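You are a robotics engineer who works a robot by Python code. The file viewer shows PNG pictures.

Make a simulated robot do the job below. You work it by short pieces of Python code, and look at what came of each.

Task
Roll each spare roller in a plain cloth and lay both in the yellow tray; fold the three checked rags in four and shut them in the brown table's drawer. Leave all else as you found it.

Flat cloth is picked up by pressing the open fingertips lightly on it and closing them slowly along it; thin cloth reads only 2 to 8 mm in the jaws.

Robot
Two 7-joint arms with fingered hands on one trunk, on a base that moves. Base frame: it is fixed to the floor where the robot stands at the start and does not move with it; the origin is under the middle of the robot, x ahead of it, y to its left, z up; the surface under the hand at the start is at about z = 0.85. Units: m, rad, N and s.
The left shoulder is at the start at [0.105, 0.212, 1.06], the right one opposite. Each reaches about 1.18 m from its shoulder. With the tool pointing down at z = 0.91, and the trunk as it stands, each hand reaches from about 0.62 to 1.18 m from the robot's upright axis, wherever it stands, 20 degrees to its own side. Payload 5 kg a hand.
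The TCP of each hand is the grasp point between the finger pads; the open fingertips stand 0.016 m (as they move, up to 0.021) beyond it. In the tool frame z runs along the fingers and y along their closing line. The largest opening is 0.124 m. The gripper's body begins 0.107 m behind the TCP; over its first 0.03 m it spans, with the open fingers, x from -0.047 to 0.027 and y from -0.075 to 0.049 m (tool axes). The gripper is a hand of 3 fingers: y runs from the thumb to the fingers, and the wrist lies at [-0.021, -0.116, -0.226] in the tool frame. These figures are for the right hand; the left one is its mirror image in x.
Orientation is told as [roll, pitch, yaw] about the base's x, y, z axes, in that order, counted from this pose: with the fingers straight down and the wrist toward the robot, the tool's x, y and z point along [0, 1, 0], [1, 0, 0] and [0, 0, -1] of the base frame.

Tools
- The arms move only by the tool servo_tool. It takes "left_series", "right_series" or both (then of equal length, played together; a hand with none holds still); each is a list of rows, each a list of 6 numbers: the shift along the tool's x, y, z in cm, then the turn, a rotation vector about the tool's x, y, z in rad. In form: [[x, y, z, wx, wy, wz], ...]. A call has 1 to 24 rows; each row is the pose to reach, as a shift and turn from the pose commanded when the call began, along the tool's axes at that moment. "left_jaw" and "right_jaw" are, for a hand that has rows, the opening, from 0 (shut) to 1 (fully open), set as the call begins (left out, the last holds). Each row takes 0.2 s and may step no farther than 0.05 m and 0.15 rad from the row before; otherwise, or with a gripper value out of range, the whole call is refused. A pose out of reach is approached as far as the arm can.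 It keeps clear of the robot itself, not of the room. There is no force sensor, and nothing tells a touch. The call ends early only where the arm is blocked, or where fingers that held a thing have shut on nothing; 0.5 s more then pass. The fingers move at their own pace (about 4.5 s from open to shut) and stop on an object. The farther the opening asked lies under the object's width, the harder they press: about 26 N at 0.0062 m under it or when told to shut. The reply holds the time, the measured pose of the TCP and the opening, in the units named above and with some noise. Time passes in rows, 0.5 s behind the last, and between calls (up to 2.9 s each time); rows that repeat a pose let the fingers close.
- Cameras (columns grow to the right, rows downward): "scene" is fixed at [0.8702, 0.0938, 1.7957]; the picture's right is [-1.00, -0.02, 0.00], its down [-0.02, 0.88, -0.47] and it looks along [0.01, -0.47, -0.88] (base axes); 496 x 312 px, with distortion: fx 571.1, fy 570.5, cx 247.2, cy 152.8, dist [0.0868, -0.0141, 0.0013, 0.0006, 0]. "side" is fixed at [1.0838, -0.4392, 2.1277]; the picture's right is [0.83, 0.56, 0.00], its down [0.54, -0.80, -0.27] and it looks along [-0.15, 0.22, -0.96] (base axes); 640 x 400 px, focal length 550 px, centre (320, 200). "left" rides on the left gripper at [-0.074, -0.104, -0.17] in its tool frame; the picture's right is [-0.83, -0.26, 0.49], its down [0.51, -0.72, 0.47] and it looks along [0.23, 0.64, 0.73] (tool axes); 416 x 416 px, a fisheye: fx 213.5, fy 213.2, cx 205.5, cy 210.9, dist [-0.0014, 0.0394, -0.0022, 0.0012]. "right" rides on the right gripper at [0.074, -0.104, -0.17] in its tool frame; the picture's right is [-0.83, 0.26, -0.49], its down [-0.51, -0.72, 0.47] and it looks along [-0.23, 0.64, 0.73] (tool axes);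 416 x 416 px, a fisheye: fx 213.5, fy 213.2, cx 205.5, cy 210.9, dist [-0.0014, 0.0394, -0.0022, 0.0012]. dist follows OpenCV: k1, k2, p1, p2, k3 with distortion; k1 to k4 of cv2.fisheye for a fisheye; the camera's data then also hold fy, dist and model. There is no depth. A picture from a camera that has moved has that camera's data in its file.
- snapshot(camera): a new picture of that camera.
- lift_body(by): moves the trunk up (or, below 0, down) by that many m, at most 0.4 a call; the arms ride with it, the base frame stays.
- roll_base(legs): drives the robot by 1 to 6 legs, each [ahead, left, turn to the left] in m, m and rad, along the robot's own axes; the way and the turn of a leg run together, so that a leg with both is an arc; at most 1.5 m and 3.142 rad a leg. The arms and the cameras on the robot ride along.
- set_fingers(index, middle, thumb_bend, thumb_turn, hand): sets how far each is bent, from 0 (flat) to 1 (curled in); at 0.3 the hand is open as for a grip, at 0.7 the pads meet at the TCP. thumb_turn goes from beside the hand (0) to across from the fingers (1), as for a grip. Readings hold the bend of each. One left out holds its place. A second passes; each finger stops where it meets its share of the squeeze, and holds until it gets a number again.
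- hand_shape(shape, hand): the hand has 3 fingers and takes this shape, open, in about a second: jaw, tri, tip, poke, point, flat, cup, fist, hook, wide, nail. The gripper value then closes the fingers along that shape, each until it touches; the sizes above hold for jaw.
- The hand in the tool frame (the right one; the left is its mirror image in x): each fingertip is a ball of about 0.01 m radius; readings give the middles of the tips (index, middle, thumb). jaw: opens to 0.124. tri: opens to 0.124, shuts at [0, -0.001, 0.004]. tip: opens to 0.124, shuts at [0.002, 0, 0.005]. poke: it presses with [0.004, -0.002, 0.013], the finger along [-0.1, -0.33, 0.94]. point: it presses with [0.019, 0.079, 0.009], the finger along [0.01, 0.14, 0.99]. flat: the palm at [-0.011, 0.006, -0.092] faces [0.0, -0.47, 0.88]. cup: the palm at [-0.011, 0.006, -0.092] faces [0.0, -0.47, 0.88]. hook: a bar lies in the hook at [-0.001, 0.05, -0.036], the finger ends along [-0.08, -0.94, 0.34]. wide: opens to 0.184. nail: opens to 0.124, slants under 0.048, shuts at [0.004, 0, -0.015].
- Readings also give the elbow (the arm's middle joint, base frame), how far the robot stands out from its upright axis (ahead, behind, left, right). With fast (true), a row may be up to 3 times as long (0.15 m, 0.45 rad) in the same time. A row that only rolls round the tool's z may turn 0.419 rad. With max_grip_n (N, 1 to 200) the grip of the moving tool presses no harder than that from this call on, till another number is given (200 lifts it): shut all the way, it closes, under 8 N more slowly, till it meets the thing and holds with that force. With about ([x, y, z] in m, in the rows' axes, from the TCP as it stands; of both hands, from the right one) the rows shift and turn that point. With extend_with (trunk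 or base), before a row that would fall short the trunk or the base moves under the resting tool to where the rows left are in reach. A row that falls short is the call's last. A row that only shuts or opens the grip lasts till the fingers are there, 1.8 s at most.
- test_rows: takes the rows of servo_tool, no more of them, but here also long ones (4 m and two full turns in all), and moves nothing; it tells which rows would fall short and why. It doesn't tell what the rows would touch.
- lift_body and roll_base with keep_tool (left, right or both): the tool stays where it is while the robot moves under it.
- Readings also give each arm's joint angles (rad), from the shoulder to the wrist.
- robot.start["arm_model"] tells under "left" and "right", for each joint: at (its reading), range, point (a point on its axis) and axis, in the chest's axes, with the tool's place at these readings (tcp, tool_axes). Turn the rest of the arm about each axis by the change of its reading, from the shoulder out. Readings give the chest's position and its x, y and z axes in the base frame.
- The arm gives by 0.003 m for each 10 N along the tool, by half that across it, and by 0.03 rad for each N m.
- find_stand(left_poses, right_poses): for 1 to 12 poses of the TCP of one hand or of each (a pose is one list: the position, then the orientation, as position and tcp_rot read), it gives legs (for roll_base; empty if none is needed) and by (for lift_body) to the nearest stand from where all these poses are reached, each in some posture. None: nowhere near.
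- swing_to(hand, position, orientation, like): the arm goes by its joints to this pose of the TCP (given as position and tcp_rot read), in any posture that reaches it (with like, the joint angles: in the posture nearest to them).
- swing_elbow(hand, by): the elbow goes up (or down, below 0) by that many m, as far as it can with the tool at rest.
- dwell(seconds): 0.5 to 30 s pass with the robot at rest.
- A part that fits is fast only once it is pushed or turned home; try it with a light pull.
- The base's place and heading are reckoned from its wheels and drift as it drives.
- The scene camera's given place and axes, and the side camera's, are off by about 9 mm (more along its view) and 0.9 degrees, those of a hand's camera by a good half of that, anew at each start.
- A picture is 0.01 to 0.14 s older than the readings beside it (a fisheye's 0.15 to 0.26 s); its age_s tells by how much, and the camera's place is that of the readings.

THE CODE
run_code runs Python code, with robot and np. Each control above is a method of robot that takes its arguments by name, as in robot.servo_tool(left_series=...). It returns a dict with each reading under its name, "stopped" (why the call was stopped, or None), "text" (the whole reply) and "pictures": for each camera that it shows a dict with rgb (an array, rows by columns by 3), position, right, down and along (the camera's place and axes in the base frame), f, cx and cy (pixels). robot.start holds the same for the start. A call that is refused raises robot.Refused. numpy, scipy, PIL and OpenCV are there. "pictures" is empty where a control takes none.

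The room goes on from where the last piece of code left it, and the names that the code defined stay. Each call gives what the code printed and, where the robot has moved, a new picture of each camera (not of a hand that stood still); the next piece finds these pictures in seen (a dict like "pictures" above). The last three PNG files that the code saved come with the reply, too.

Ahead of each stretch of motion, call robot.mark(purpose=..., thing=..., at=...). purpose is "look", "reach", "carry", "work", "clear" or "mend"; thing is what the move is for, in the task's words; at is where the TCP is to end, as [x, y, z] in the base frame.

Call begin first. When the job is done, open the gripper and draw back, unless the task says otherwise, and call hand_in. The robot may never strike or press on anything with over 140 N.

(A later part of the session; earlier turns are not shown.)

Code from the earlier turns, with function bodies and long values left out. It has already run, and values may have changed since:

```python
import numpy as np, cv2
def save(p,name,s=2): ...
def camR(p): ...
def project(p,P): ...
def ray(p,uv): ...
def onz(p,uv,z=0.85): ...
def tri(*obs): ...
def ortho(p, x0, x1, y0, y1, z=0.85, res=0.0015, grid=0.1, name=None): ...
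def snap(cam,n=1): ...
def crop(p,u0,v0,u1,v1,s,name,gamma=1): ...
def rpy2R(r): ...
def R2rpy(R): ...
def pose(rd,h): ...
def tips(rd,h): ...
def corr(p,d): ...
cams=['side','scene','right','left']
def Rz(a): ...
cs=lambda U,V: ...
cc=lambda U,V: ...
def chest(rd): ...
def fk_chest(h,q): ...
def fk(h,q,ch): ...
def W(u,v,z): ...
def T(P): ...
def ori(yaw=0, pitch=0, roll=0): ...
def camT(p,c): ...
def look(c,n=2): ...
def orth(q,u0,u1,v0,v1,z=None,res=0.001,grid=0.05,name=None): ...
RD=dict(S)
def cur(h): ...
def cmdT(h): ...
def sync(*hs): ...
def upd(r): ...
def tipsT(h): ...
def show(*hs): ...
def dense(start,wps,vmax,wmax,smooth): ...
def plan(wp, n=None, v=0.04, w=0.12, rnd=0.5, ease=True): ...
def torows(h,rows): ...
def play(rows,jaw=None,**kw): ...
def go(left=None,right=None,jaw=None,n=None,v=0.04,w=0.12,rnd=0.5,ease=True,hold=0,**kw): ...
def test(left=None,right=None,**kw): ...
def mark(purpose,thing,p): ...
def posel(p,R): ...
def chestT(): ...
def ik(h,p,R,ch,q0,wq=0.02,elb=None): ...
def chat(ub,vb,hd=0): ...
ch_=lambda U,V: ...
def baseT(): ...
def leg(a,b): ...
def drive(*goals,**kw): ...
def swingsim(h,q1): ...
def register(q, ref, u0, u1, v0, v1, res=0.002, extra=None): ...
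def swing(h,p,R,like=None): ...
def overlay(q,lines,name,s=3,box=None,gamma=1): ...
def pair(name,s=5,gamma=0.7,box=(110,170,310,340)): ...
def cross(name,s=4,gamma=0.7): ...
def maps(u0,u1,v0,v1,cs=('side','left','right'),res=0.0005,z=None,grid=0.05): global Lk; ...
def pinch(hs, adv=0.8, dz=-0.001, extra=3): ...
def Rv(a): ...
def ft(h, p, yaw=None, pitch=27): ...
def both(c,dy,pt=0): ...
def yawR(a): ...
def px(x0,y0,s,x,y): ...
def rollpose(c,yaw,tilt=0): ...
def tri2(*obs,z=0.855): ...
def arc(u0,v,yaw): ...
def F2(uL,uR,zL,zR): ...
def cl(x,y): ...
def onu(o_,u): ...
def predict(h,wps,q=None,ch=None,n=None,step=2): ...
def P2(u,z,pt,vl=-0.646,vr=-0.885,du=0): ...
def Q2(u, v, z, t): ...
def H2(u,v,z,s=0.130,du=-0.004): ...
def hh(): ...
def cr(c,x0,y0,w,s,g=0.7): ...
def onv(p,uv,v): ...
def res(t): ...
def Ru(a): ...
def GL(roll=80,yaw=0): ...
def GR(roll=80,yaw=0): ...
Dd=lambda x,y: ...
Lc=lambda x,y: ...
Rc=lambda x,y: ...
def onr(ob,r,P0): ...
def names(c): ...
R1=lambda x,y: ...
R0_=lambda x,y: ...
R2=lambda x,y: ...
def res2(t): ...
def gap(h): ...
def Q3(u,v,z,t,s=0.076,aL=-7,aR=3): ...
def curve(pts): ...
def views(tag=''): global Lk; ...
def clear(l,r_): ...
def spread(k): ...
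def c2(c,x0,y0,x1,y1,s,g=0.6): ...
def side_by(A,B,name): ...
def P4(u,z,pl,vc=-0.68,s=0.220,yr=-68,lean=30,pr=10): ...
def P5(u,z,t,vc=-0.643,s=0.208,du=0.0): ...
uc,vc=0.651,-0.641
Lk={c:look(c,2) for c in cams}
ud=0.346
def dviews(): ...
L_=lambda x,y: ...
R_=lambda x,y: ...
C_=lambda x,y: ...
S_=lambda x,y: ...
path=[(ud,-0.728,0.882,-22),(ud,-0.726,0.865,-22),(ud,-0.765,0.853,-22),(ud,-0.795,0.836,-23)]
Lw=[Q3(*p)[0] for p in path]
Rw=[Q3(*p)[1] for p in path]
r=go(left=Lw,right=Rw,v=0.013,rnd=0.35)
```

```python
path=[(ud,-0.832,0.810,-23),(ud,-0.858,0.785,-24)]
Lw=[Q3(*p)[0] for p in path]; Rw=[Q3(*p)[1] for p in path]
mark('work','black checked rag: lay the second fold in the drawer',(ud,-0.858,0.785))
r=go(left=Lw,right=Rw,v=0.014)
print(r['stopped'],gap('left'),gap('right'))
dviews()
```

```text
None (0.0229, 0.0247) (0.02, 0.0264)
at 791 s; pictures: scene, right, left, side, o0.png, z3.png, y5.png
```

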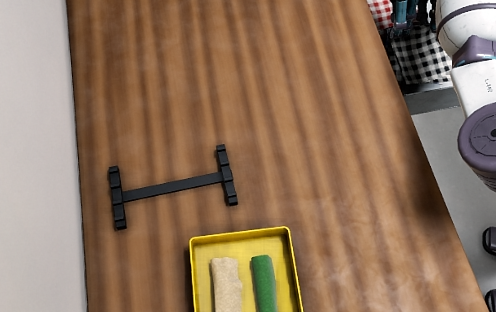

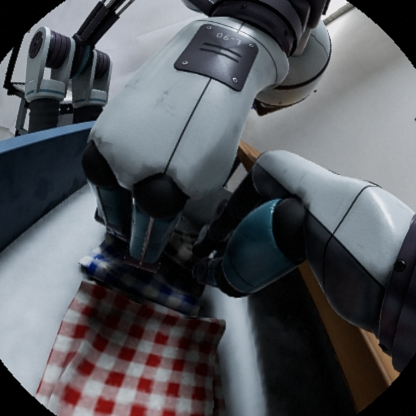

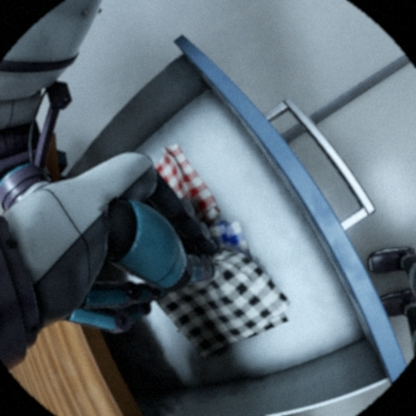

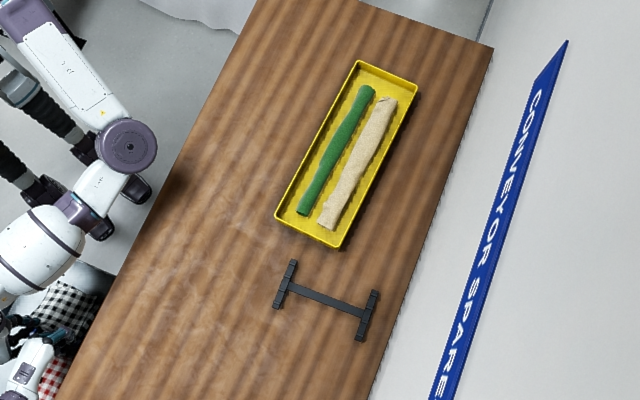

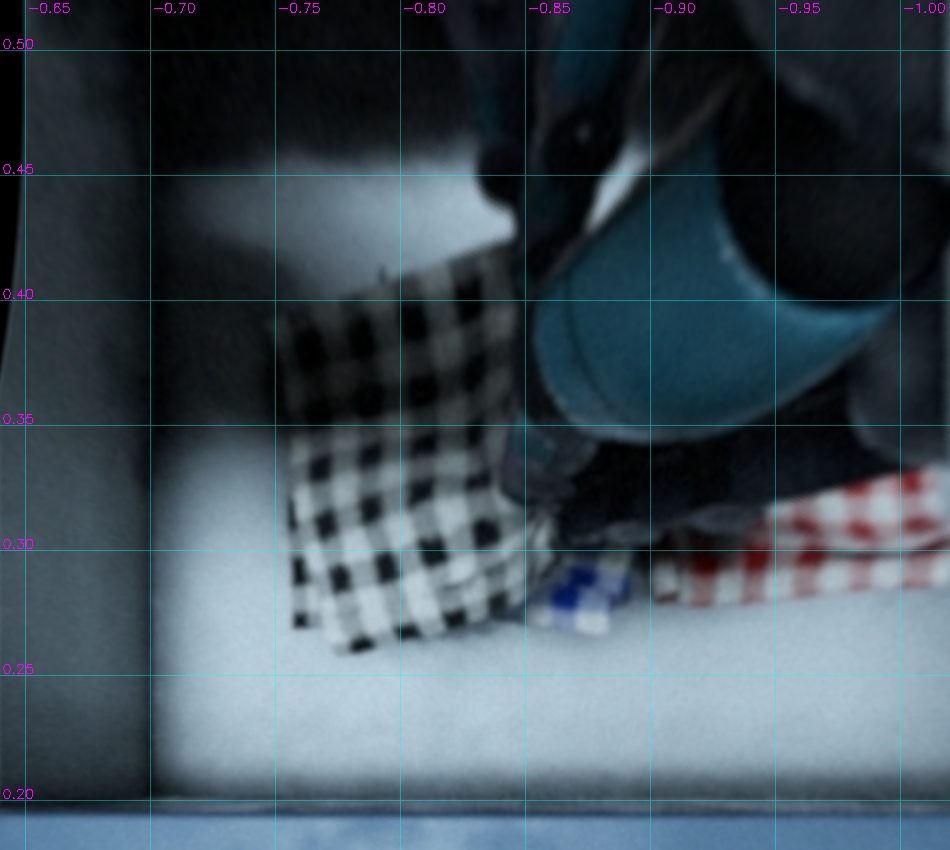

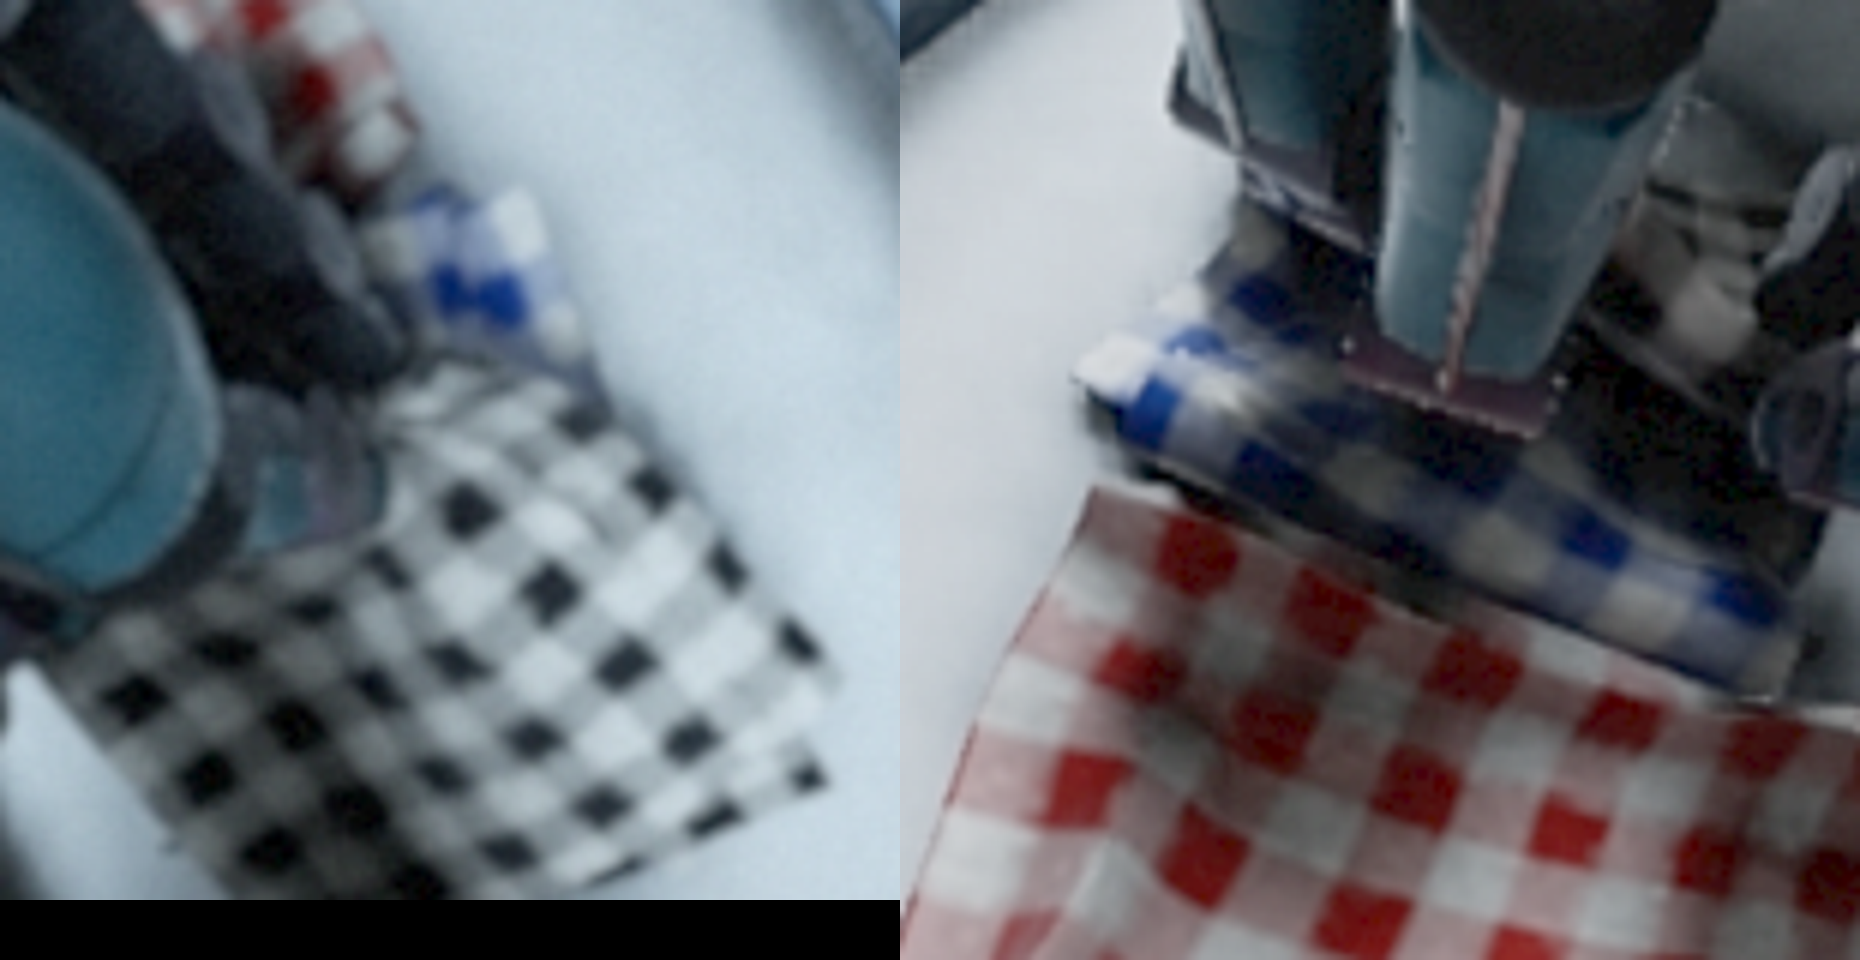

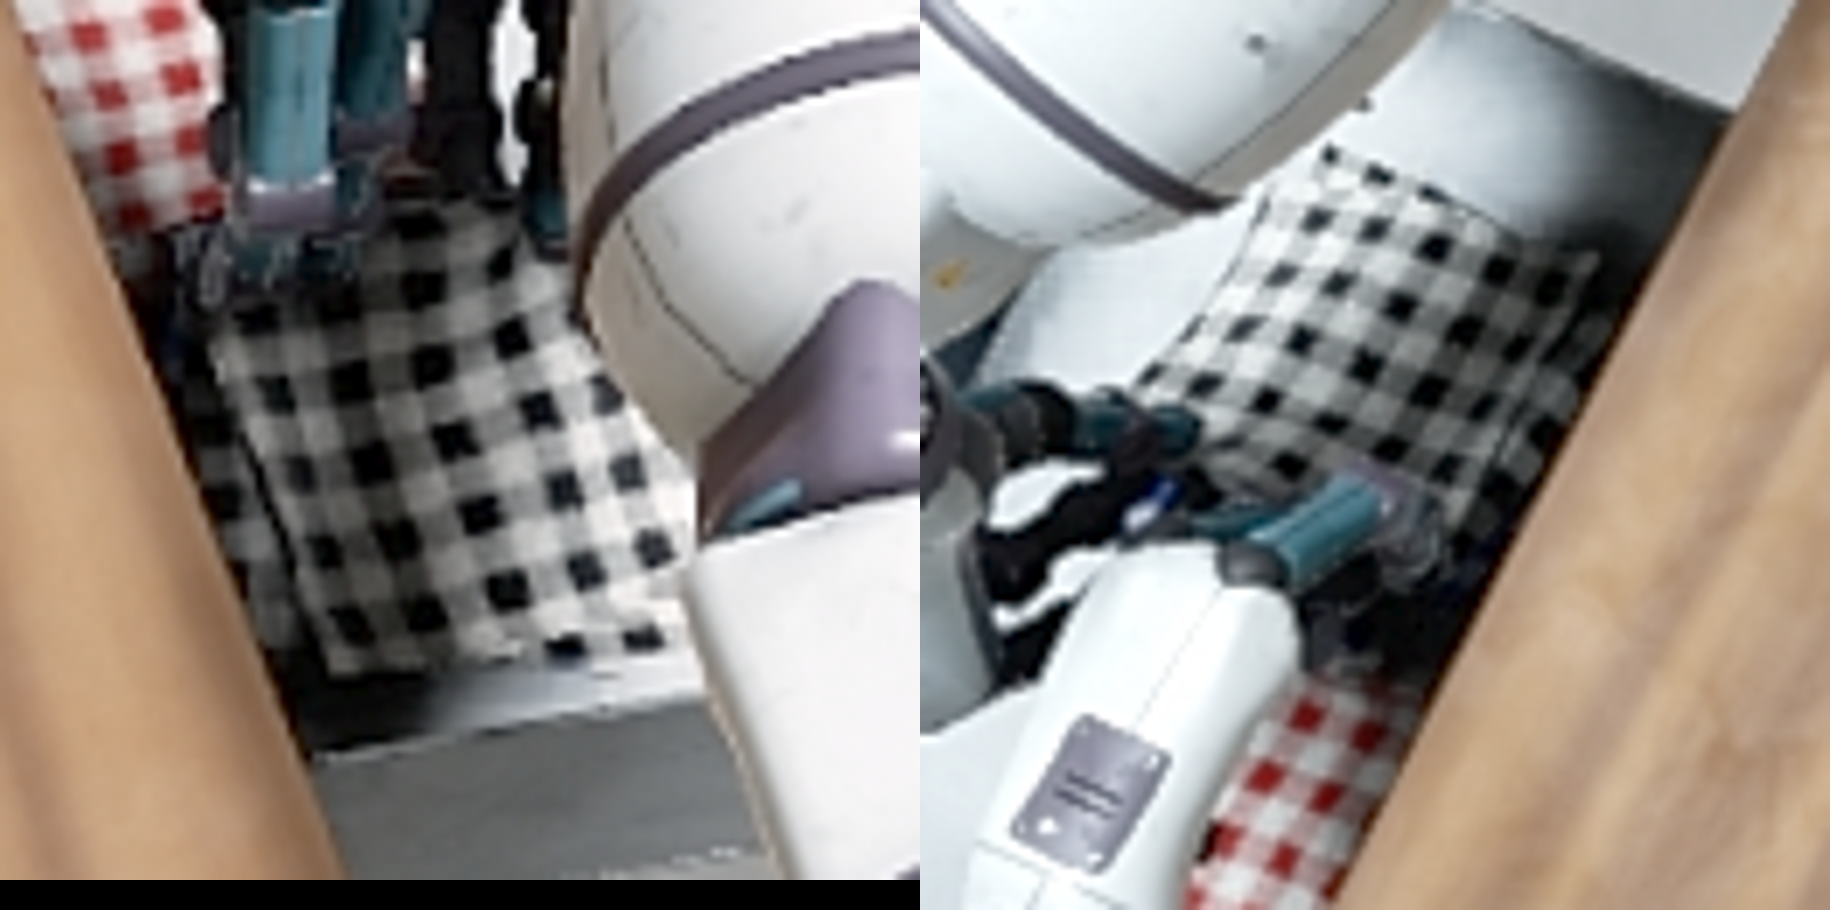

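```python
mark('clear','black checked rag',(ud,-0.88,0.92))
l6,r6=Q3(ud,-0.864,0.785,-24)
r=go(left=[l6],right=[r6],jaw=0.028,n=4)
path=[(ud,-0.878,0.797,-24),(ud,-0.886,0.84,-21),(ud-0.005,-0.882,0.915,-12)]
Lw=[Q3(*p)[0] for p in path]; Rw=[Q3(*p)[1] for p in path]
Lw[-1]=(np.array(Lw[-1][0])+[-0.005,0.02,0.01],Lw[-1][1])
r=go(left=Lw,right=Rw,v=0.025)
print(r['stopped']); show()
Lk={c:look(c,4) for c in cams}
side_by(cr('left',150,170,190,5,0.7),cr('right',30,220,190,5,0.55),'z3.png')
side_by(c2('scene',365,0,480,110,8,0.8),c2('side',0,270,130,400,7,0.8),'y5.png')
```

```text
None
left T [ 0.298  -0.8691  0.9263] rpy [  7.   10.2 -88.6] err mm [-0.  -0.1  0.3] rot [-0.002  0.002  0.002] w 0.0308 bend [0.62, 0.61, 0.6, 1.0] 
   q [1.422, 0.047, -1.442, 1.841, 0.799, -1.422, 0.454] elbow [ 0.466 -0.396  1.091] tips [[-0.0071, 0.0232, 0.0051], [0.0156, 0.0239, 0.0043], [0.0004, -0.0251, 0.0035]]
right T [ 0.3781 -0.8749  0.9159] rpy [  3.1 -14.   89. ] err mm [-0.9  0.1  0.9] rot [ 0.003  0.    -0.005] w 0.0286 bend [0.61, 0.61, 0.6, 1.0] 
   q [1.223, 1.1, -1.101, 1.695, 2.159, -1.377, -1.501] elbow [-0.027 -1.092  1.169] tips [[0.0084, 0.0235, 0.0054], [-0.0164, 0.0246, 0.0052], [-0.0008, -0.0253, 0.0032]]
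at 795 s; pictures: scene, right, left, side, z3.png, y5.png
```

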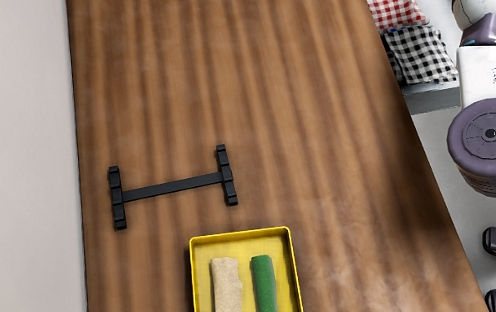

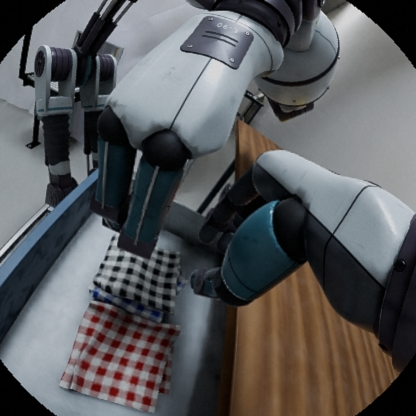

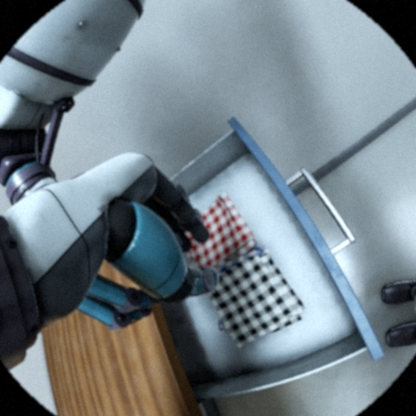

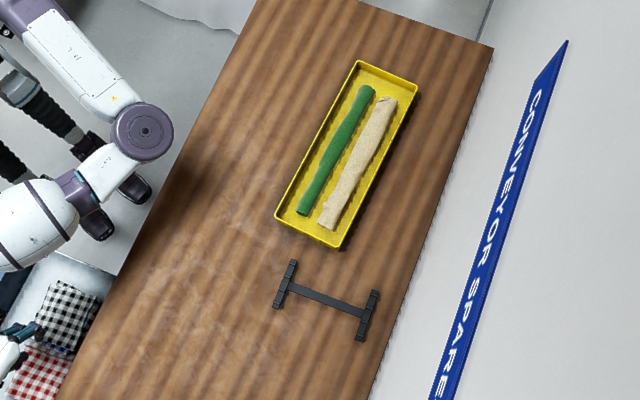

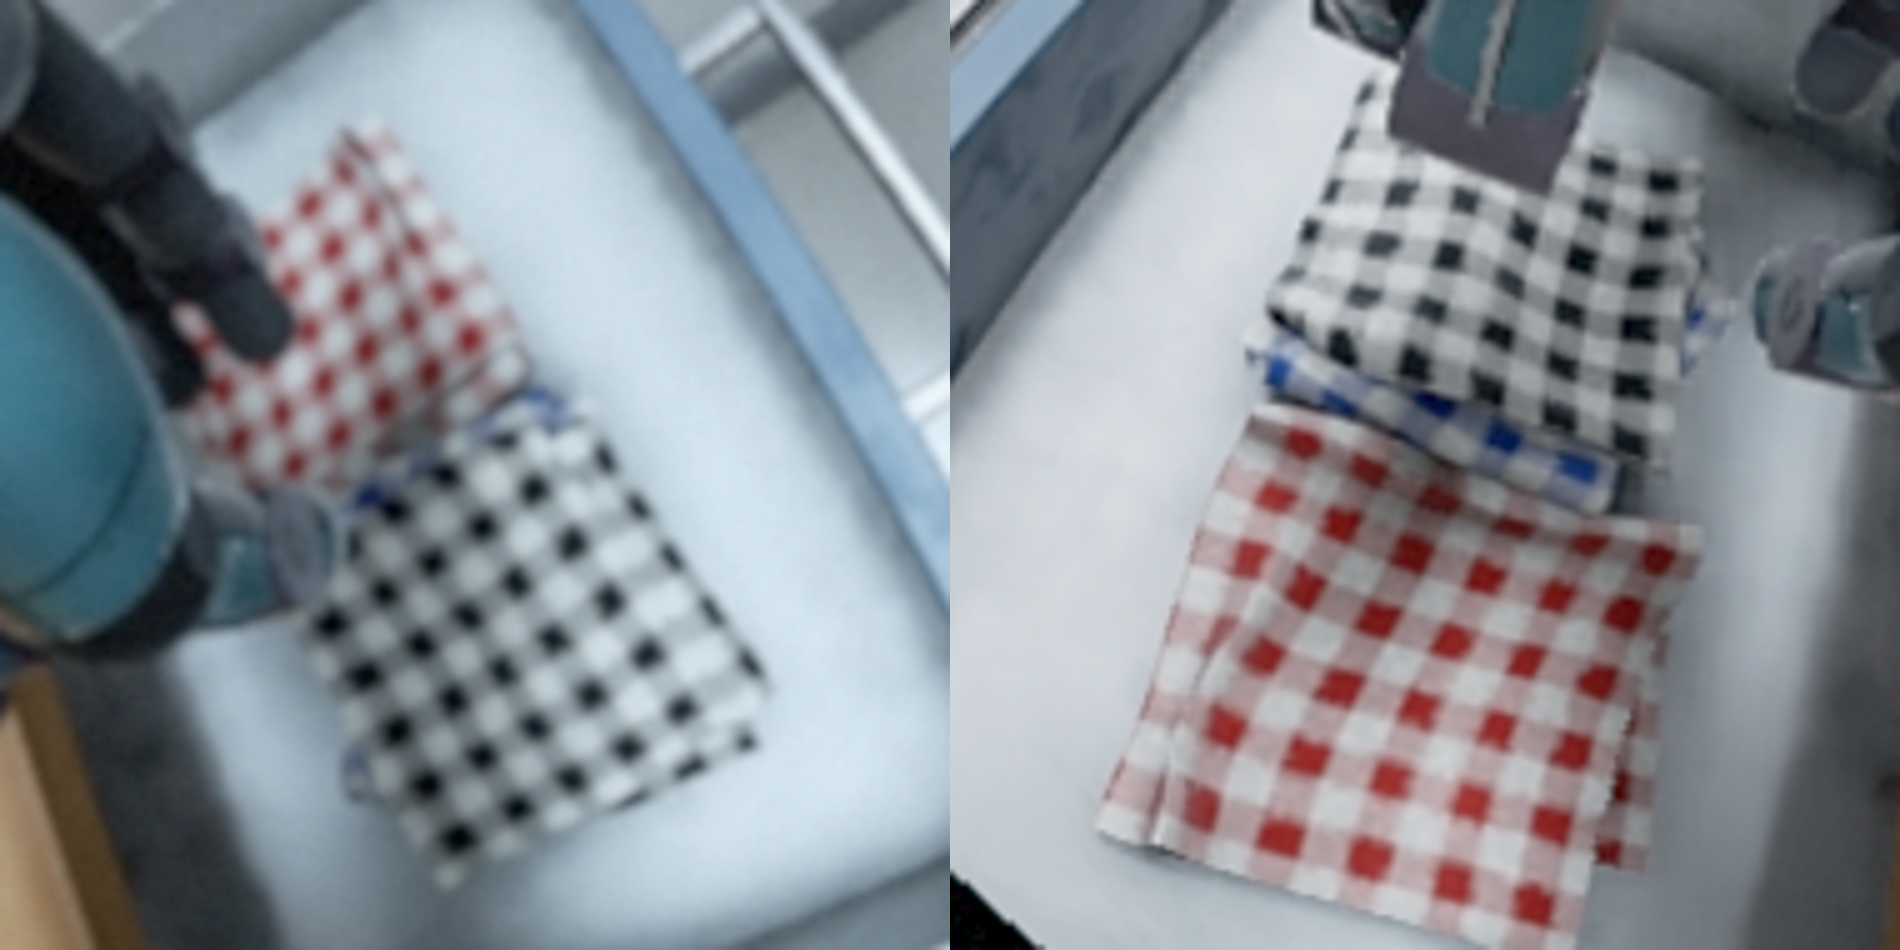

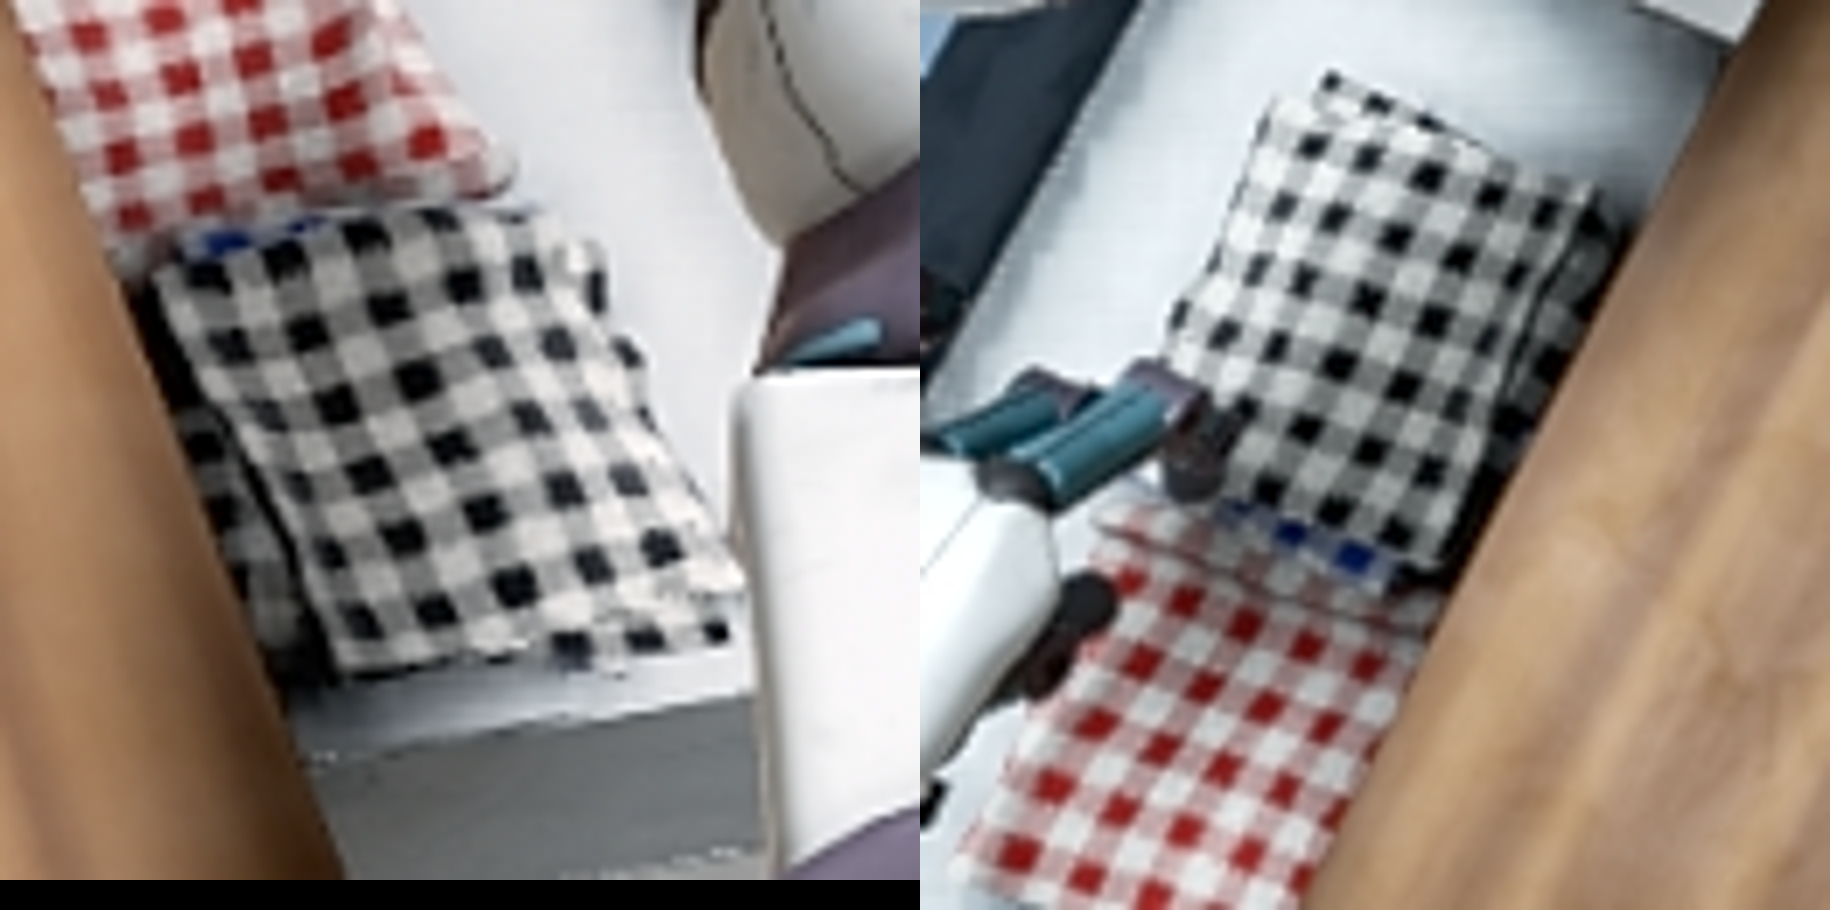

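```python
L_=lambda x,y:(Lk['left'],px(150,170,5,x,y)); R_=lambda x,y:(Lk['right'],px(30,220,5,x-950,y))
C_=lambda x,y:(Lk['scene'],px(365,0,8,x,y)); S_=lambda x,y:(Lk['side'],px(0,270,7,x-920,y))
print('black far crease corner',tri(L_(325,622),R_(1635,385)),tri(L_(457,838),R_(1663,180)),tri(L_(427,785),R_(1655,228)),tri(L_(397,732),R_(1645,275)),tri(L_(363,677),R_(1640,325)))
print('black mid',tri(L_(488,657),R_(1517,278)),tri(L_(430,560),R_(1498,340)))
for p in [(302,171),(353,240),(289,181),(335,251)]: print('handle',onz(Lk['left'],p,0.77).round(3))
print('panel',onz(Lk['left'],(233,118),0.822).round(3),onz(Lk['left'],(383,354),0.822).round(3),onz(Lk['left'],(373,359),0.822).round(3))
ch=chestT(); print('chest',ch[0])
for h in ('left','right'): print(h,fk(h,np.array(RD[h+'_joint angles']),ch)[2].round(3))
print({k:RD[k] for k in RD if 'stand' in k or 'out' in k})
def tryp(h,wps):
    q=np.array(RD[h+'_joint angles']); predict(h,wps,step=3); test(**{h:wps})
Rp=ori(70,5)
print('A'); predict('right',[((0.25,-0.89,0.92),ori(80,0)),((0.115,-0.885,0.88),Rp),((0.112,-0.885,0.762),Rp),((0.40,-0.885,0.762),Rv(-20)@ori(50,0))],step=3)
```

```text
black far crease corner (array([ 0.3858, -0.8519,  0.7672]), [0.0007, 0.0007]) (array([ 0.3767, -0.7625,  0.7574]), [0.001, 0.001]) (array([ 0.3793, -0.784 ,  0.757 ]), [0.0009, 0.0009]) (array([ 0.3807, -0.8058,  0.759 ]), [0.0006, 0.0006]) (array([ 0.3825, -0.8284,  0.7635]), [0.001, 0.001])
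black mid (array([ 0.3431, -0.8181,  0.7431]), [0.0008, 0.0008]) (array([ 0.3412, -0.8552,  0.7637]), [0.0009, 0.0009])
handle [ 0.148 -0.955  0.77 ]
handle [ 0.144 -0.817  0.77 ]
handle [ 0.176 -0.954  0.77 ]
handle [ 0.176 -0.818  0.77 ]
panel [ 0.187 -1.099  0.822] [ 0.185 -0.673  0.822] [ 0.198 -0.673  0.822]
chest [-0.0192 -0.4314  1.3196]
left [[ 0.042 -0.318  1.313]
 [ 0.071 -0.239  1.313]
 [ 0.192 -0.276  1.245]
 [ 0.466 -0.397  1.091]
 [ 0.428 -0.537  1.106]
 [ 0.29  -0.795  1.17 ]
 [ 0.296 -0.82   1.121]]
right [[-0.045 -0.558  1.313]
 [-0.074 -0.637  1.313]
 [-0.071 -0.774  1.271]
 [-0.027 -1.092  1.169]
 [ 0.116 -1.099  1.141]
 [ 0.408 -1.042  1.105]
 [ 0.407 -0.999  1.071]]
{'stands out': [0.7, 0.26, 0.29, 0.71], "left joints allow a turn about the tool's z of": [1.92, -1.047], "right joints allow a turn about the tool's z of": [1.396, -1.92], 'left hand out of reach, approached as far as the arm can': 'row 1'}
A
   [ 0.364 -0.877  0.916] elbow [-0.043 -1.096  1.177] q [ 1.21  1.14 -1.1   1.75  2.13 -1.34 -1.48] err 0.0000
   [ 0.252 -0.888  0.917] elbow [-0.163 -1.105  1.258] q [ 1.13  1.44 -1.14  2.08  2.   -1.09 -1.35] err 0.0000
   [ 0.142 -0.886  0.886] elbow [-0.247 -1.083  1.34 ] q [ 1.02  1.7  -1.29  2.21  2.13 -0.8  -1.55] err 0.0000
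   [ 0.114 -0.885  0.791] elbow [-0.229 -1.091  1.307] q [ 0.94  1.62 -1.43  2.11  2.17 -0.64 -1.72] err 0.0000
   [ 0.202 -0.885  0.762] elbow [-0.191 -1.098  1.255] q [ 0.96  1.49 -1.41  2.02  2.15 -0.52 -1.65] err 0.0000
   [ 0.318 -0.885  0.762] elbow [-0.141 -1.1    1.208] q [ 1.04  1.35 -1.39  1.94  2.06 -0.38 -1.47] err 0.0000
   [ 0.4   -0.885  0.762] elbow [-0.097 -1.097  1.18 ] q [ 1.11  1.24 -1.43  1.86  1.94 -0.27 -1.31] err 0.0000
at 795 s; pictures: none, as the robot has not moved
```

```python
RP0=Rv(-3)@ori(-90,0)
Lw=[((0.19,-0.866,0.905),Rv(-5)@ori(-90,-4)),((0.095,-0.866,0.865),RP0),((0.088,-0.866,0.757),RP0)]
Rw=[((0.45,-0.885,0.99),ori(80,6)),((0.53,-0.90,1.06),ori(55,8)),((0.58,-0.905,1.10),ori(30,10))]
q=predict('left',Lw,step=3); print(); predict('right',Rw,step=3)
r=test(left=Lw,right=Rw)
Lp=[((0.25,-0.866,0.757),Rv(-7)@ori(-90,0)),((0.385,-0.866,0.757),Rv(-11)@ori(-90,0))]
predict('left',Lw+Lp,step=4)
```

```text
[ 0.283 -0.869  0.923] elbow [ 0.462 -0.398  1.085] q [ 1.41  0.04 -1.45  1.86  0.78 -1.42  0.48] err 0.0000
   [ 0.175 -0.866  0.898] elbow [ 0.425 -0.409  1.037] q [ 1.3  -0.01 -1.54  1.98  0.59 -1.41  0.63] err 0.0000
   [ 0.095 -0.866  0.836] elbow [ 0.379 -0.411  0.988] q [ 1.17 -0.04 -1.67  1.97  0.39 -1.34  0.73] err 0.0000
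   [ 0.088 -0.866  0.757] elbow [ 0.359 -0.393  0.962] q [ 1.1  -0.02 -1.75  1.86  0.29 -1.21  0.73] err 0.0000

   [ 0.389 -0.876  0.926] elbow [-0.021 -1.092  1.172] q [ 1.25  1.09 -1.1   1.7   2.14 -1.37 -1.46] err 0.0000
   [ 0.462 -0.887  1.   ] elbow [ 0.01  -1.094  1.195] q [ 1.39  1.06 -1.08  1.7   2.02 -1.3  -1.18] err 0.0000
   [ 0.523 -0.899  1.054] elbow [ 0.025 -1.095  1.211] q [ 1.46  1.04 -1.07  1.68  1.93 -1.15 -0.86] err 0.0000
   [ 0.566 -0.904  1.089] elbow [ 0.028 -1.097  1.225] q [ 1.52  1.04 -1.09  1.73  1.72 -0.99 -0.44] err 0.0000
   [ 0.58  -0.905  1.1  ] elbow [ 0.032 -1.097  1.23 ] q [ 1.54  1.04 -1.1   1.75  1.61 -0.95 -0.27] err 0.0000
12 rows: every row is in reach
left fingertips at the last pose, as now bent (base frame): [[0.263, -0.85, 0.752], [0.287, -0.846, 0.754], [0.261, -0.802, 0.754]]
right fingertips at the last pose, as now bent (base frame): [[0.767, -0.74, 1.101], [0.784, -0.759, 1.101], [0.737, -0.779, 1.094]]
   [ 0.282 -0.869  0.923] elbow [ 0.462 -0.398  1.085] q [ 1.41  0.04 -1.45  1.86  0.78 -1.42  0.48] err 0.0000
   [ 0.132 -0.866  0.881] elbow [ 0.404 -0.415  1.016] q [ 1.24 -0.03 -1.59  2.    0.5  -1.4   0.69] err 0.0000
   [ 0.106 -0.866  0.763] elbow [ 0.37  -0.389  0.969] q [ 1.12 -0.01 -1.73  1.86  0.32 -1.21  0.71] err 0.0000
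   [ 0.261 -0.866  0.757] elbow [ 0.433 -0.347  1.017] q [ 1.25  0.12 -1.67  1.78  0.45 -1.04  0.57] err 0.0000
   [ 0.385 -0.866  0.757] elbow [ 0.467 -0.326  1.056] q [ 1.35  0.19 -1.65  1.66  0.57 -0.9   0.42] err 0.0000
at 795 s; pictures: scene, side
```

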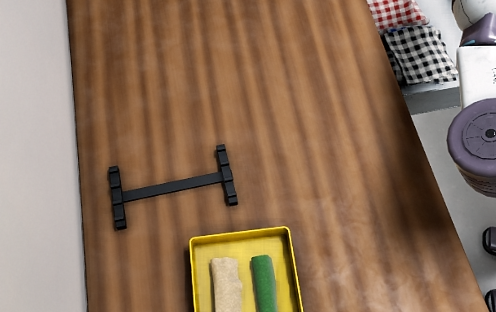

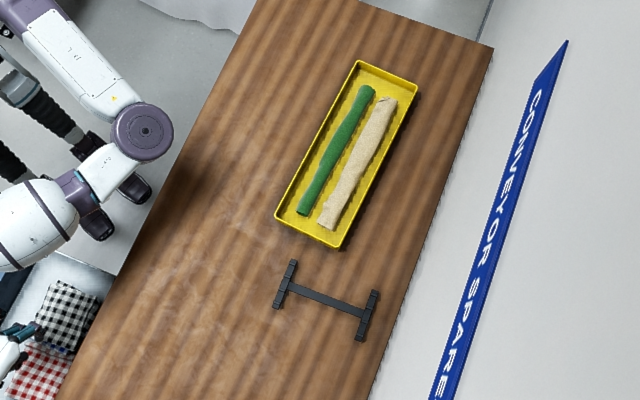

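```python
mark('reach','drawer: handle',(0.088,-0.866,0.757))
r=go(left=Lw,right=Rw,jaw={'left':0.0,'right':0.06},v=0.03,w=0.12)
print(r['stopped']); show()
maps(0.02,0.52,-1.12,-0.62,z=0.77,cs=('left',))
hh()
```

```text
None
left T [ 0.0879 -0.8657  0.7578] rpy [  3.2   0.1 -90. ] err mm [-0.1  0.3  0.8] rot [ 0.002 -0.004  0.   ] w 0.0 bend [0.7, 0.71, 0.7, 1.0] 
   q [0.988, -0.01, -1.653, 1.861, 0.251, -1.253, 0.606] elbow [ 0.325 -0.375  0.929] tips [[-0.0083, 0.0063, 0.0045], [0.0146, 0.0041, 0.0044], [0.0008, -0.0085, 0.0029]]
right T [ 0.5792 -0.9048  1.1011] rpy [ -0.2 -10.   30.2] err mm [-0.8  0.2  1.1] rot [-0.004 -0.002  0.003] w 0.0574 bend [0.51, 0.51, 0.53, 1.0] 
   q [1.566, 1.049, -1.129, 1.758, 1.62, -0.934, -0.267] elbow [ 0.03  -1.099  1.236] tips [[0.0101, 0.0392, 0.0057], [-0.0157, 0.0396, 0.0055], [-0.0001, -0.0408, 0.0029]]
at 798 s; pictures: scene, right, left, side, o0.png, hh.png
```

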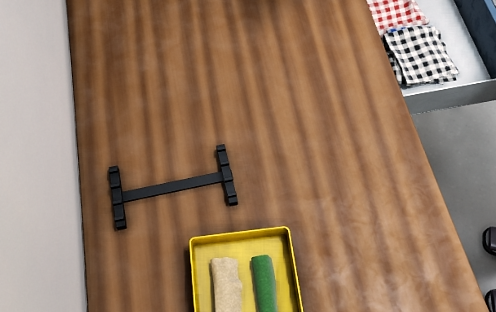

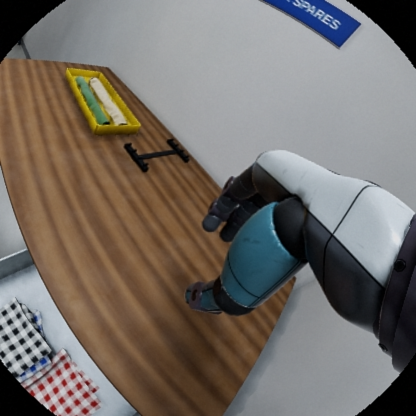

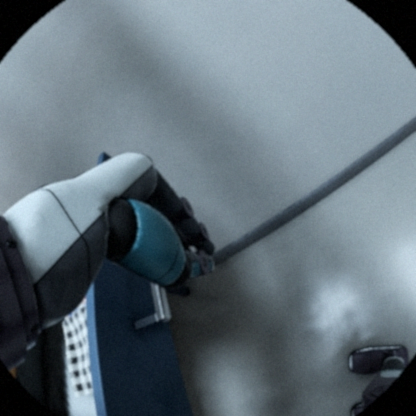

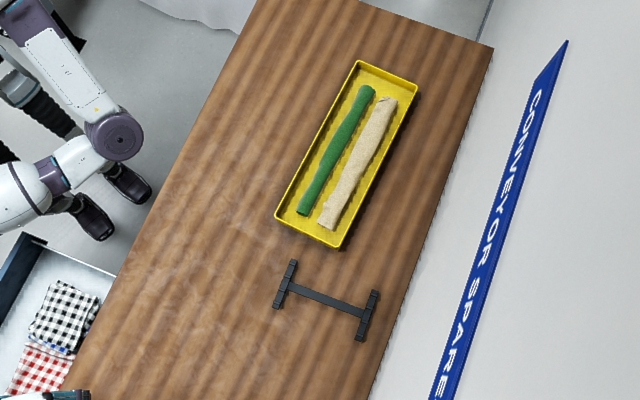

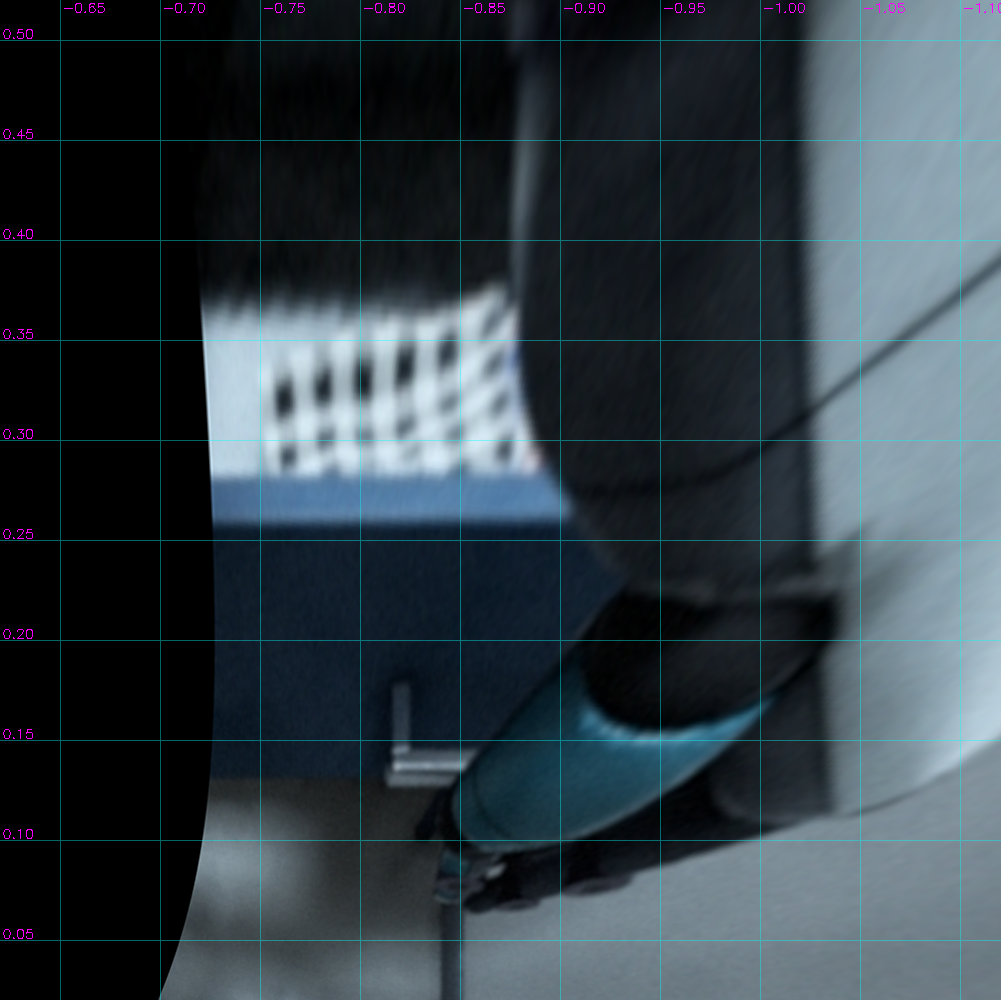

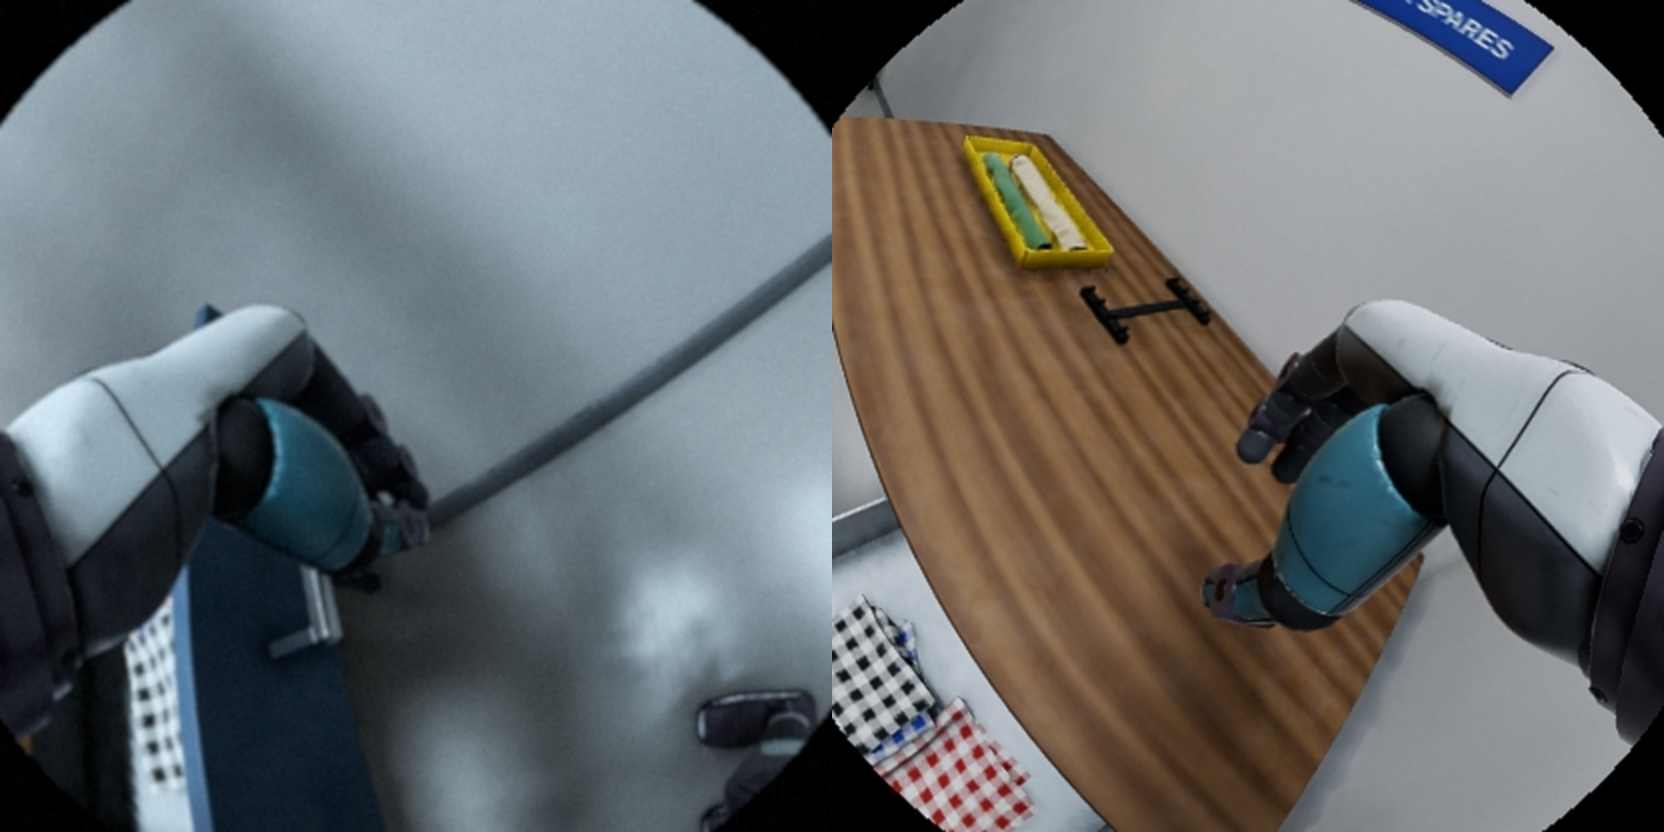

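```python
Lp=[((0.105,-0.866,0.746),RP0),((0.25,-0.866,0.746),Rv(-7)@ori(-90,0))]
predict('left',Lp+[((0.385,-0.866,0.746),Rv(-10)@ori(-90,0))],step=3)
mark('work','drawer: push it shut',(0.39,-0.866,0.746))
r=go(left=Lp,v=0.016)
print(r['stopped']); show('left')
Lk={c:look(c,2) for c in cams}; hh()
```

```text
[ 0.1   -0.866  0.75 ] elbow [ 0.33  -0.369  0.93 ] q [ 0.99  0.   -1.65  1.85  0.26 -1.22  0.59] err 0.0000
   [ 0.203 -0.866  0.746] elbow [ 0.378 -0.344  0.959] q [ 1.09  0.09 -1.59  1.8   0.36 -1.13  0.5 ] err 0.0000
   [ 0.31  -0.866  0.746] elbow [ 0.418 -0.324  0.992] q [ 1.18  0.16 -1.55  1.72  0.47 -1.02  0.39] err 0.0000
   [ 0.385 -0.866  0.746] elbow [ 0.44  -0.315  1.015] q [ 1.24  0.19 -1.53  1.64  0.56 -0.94  0.29] err 0.0000
None
left T [ 0.2494 -0.8658  0.746 ] rpy [  6.7  -0.1 -90.3] err mm [-0.6  0.2  0. ] rot [-0.002  0.005 -0.005] w 0.0 bend [0.7, 0.71, 0.7, 1.0] 
   q [1.136, 0.122, -1.581, 1.773, 0.414, -1.075, 0.457] elbow [ 0.399 -0.334  0.976] tips [[-0.0083, 0.0063, 0.0045], [0.0146, 0.0041, 0.0044], [0.0008, -0.0085, 0.0029]]
at 801 s; pictures: scene, left, side, hh.png
```

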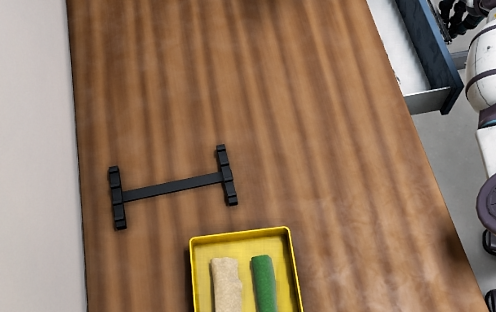

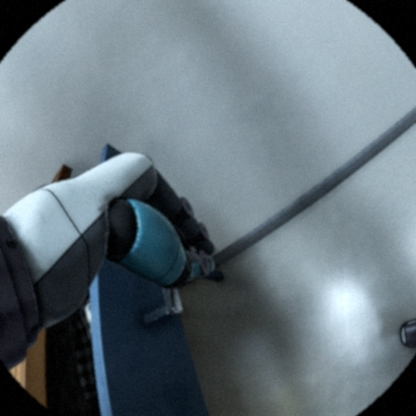

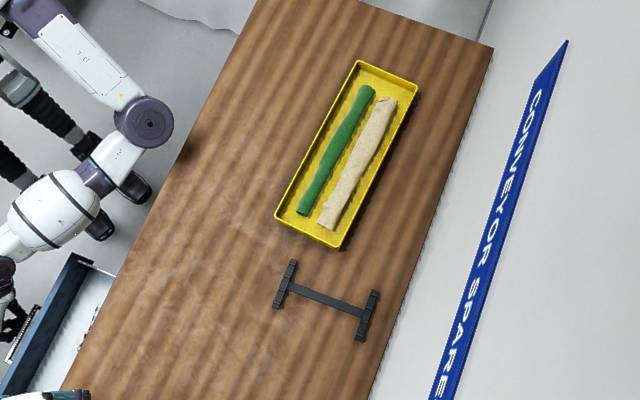

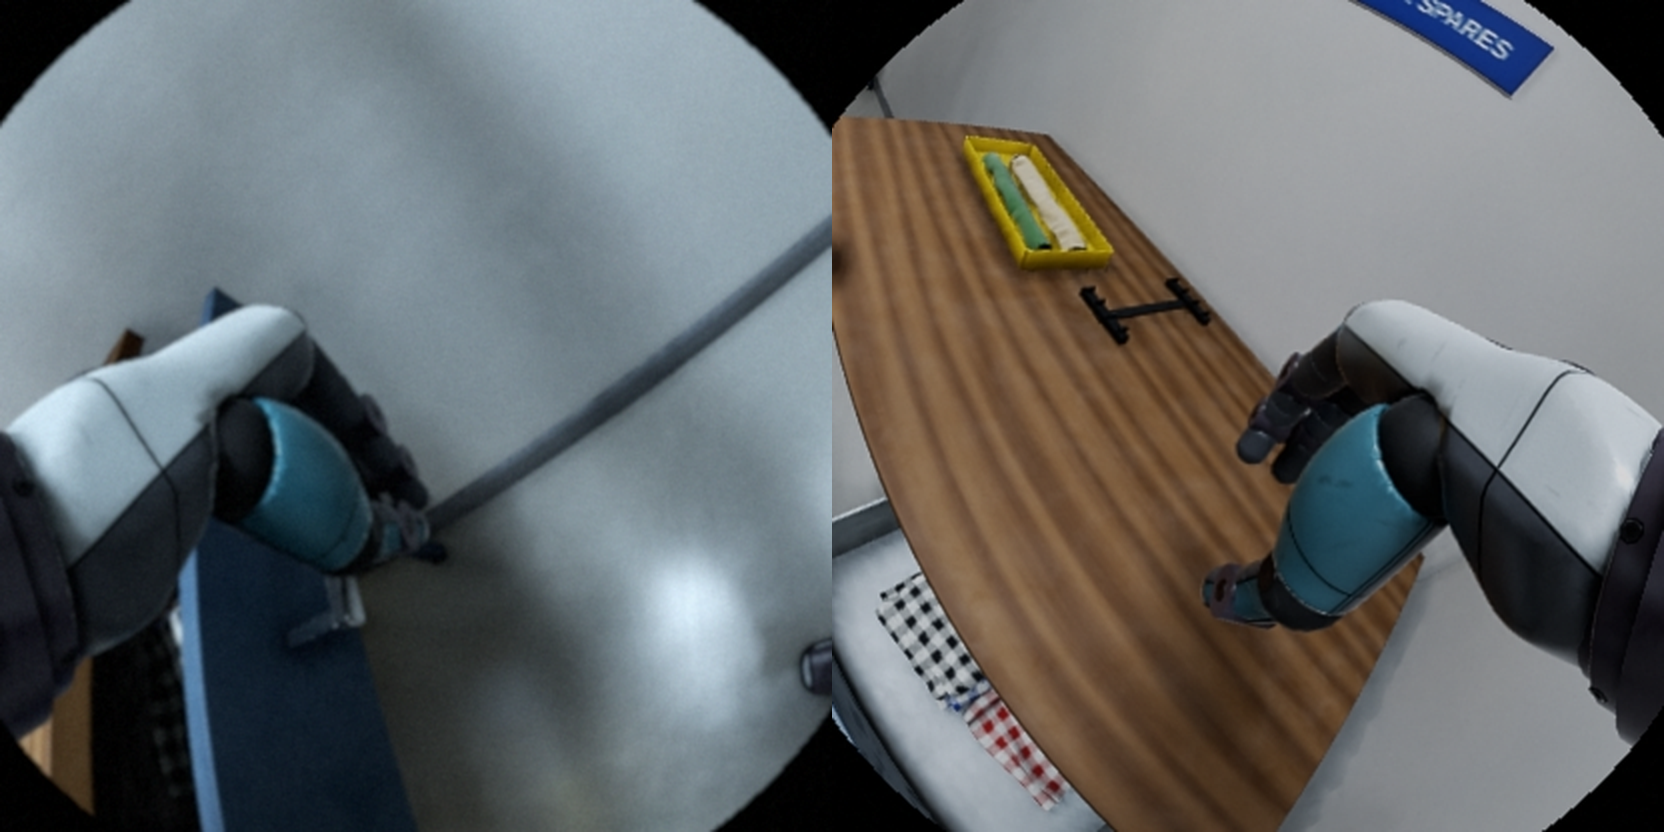

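```python
orth(Lk['side'],0.25,0.52,-0.95,-0.62,z=0.822,res=0.0004,grid=0.02,name='o0.png')
orth(Lk['left'],0.25,0.52,-0.95,-0.62,z=0.822,res=0.0004,grid=0.02,name='o1.png')
orth(Lk['scene'],0.25,0.52,-0.95,-0.62,z=0.822,res=0.0004,grid=0.02,name='o2.png')
```

```text
at 801 s; pictures: o0.png, o1.png, o2.png
```

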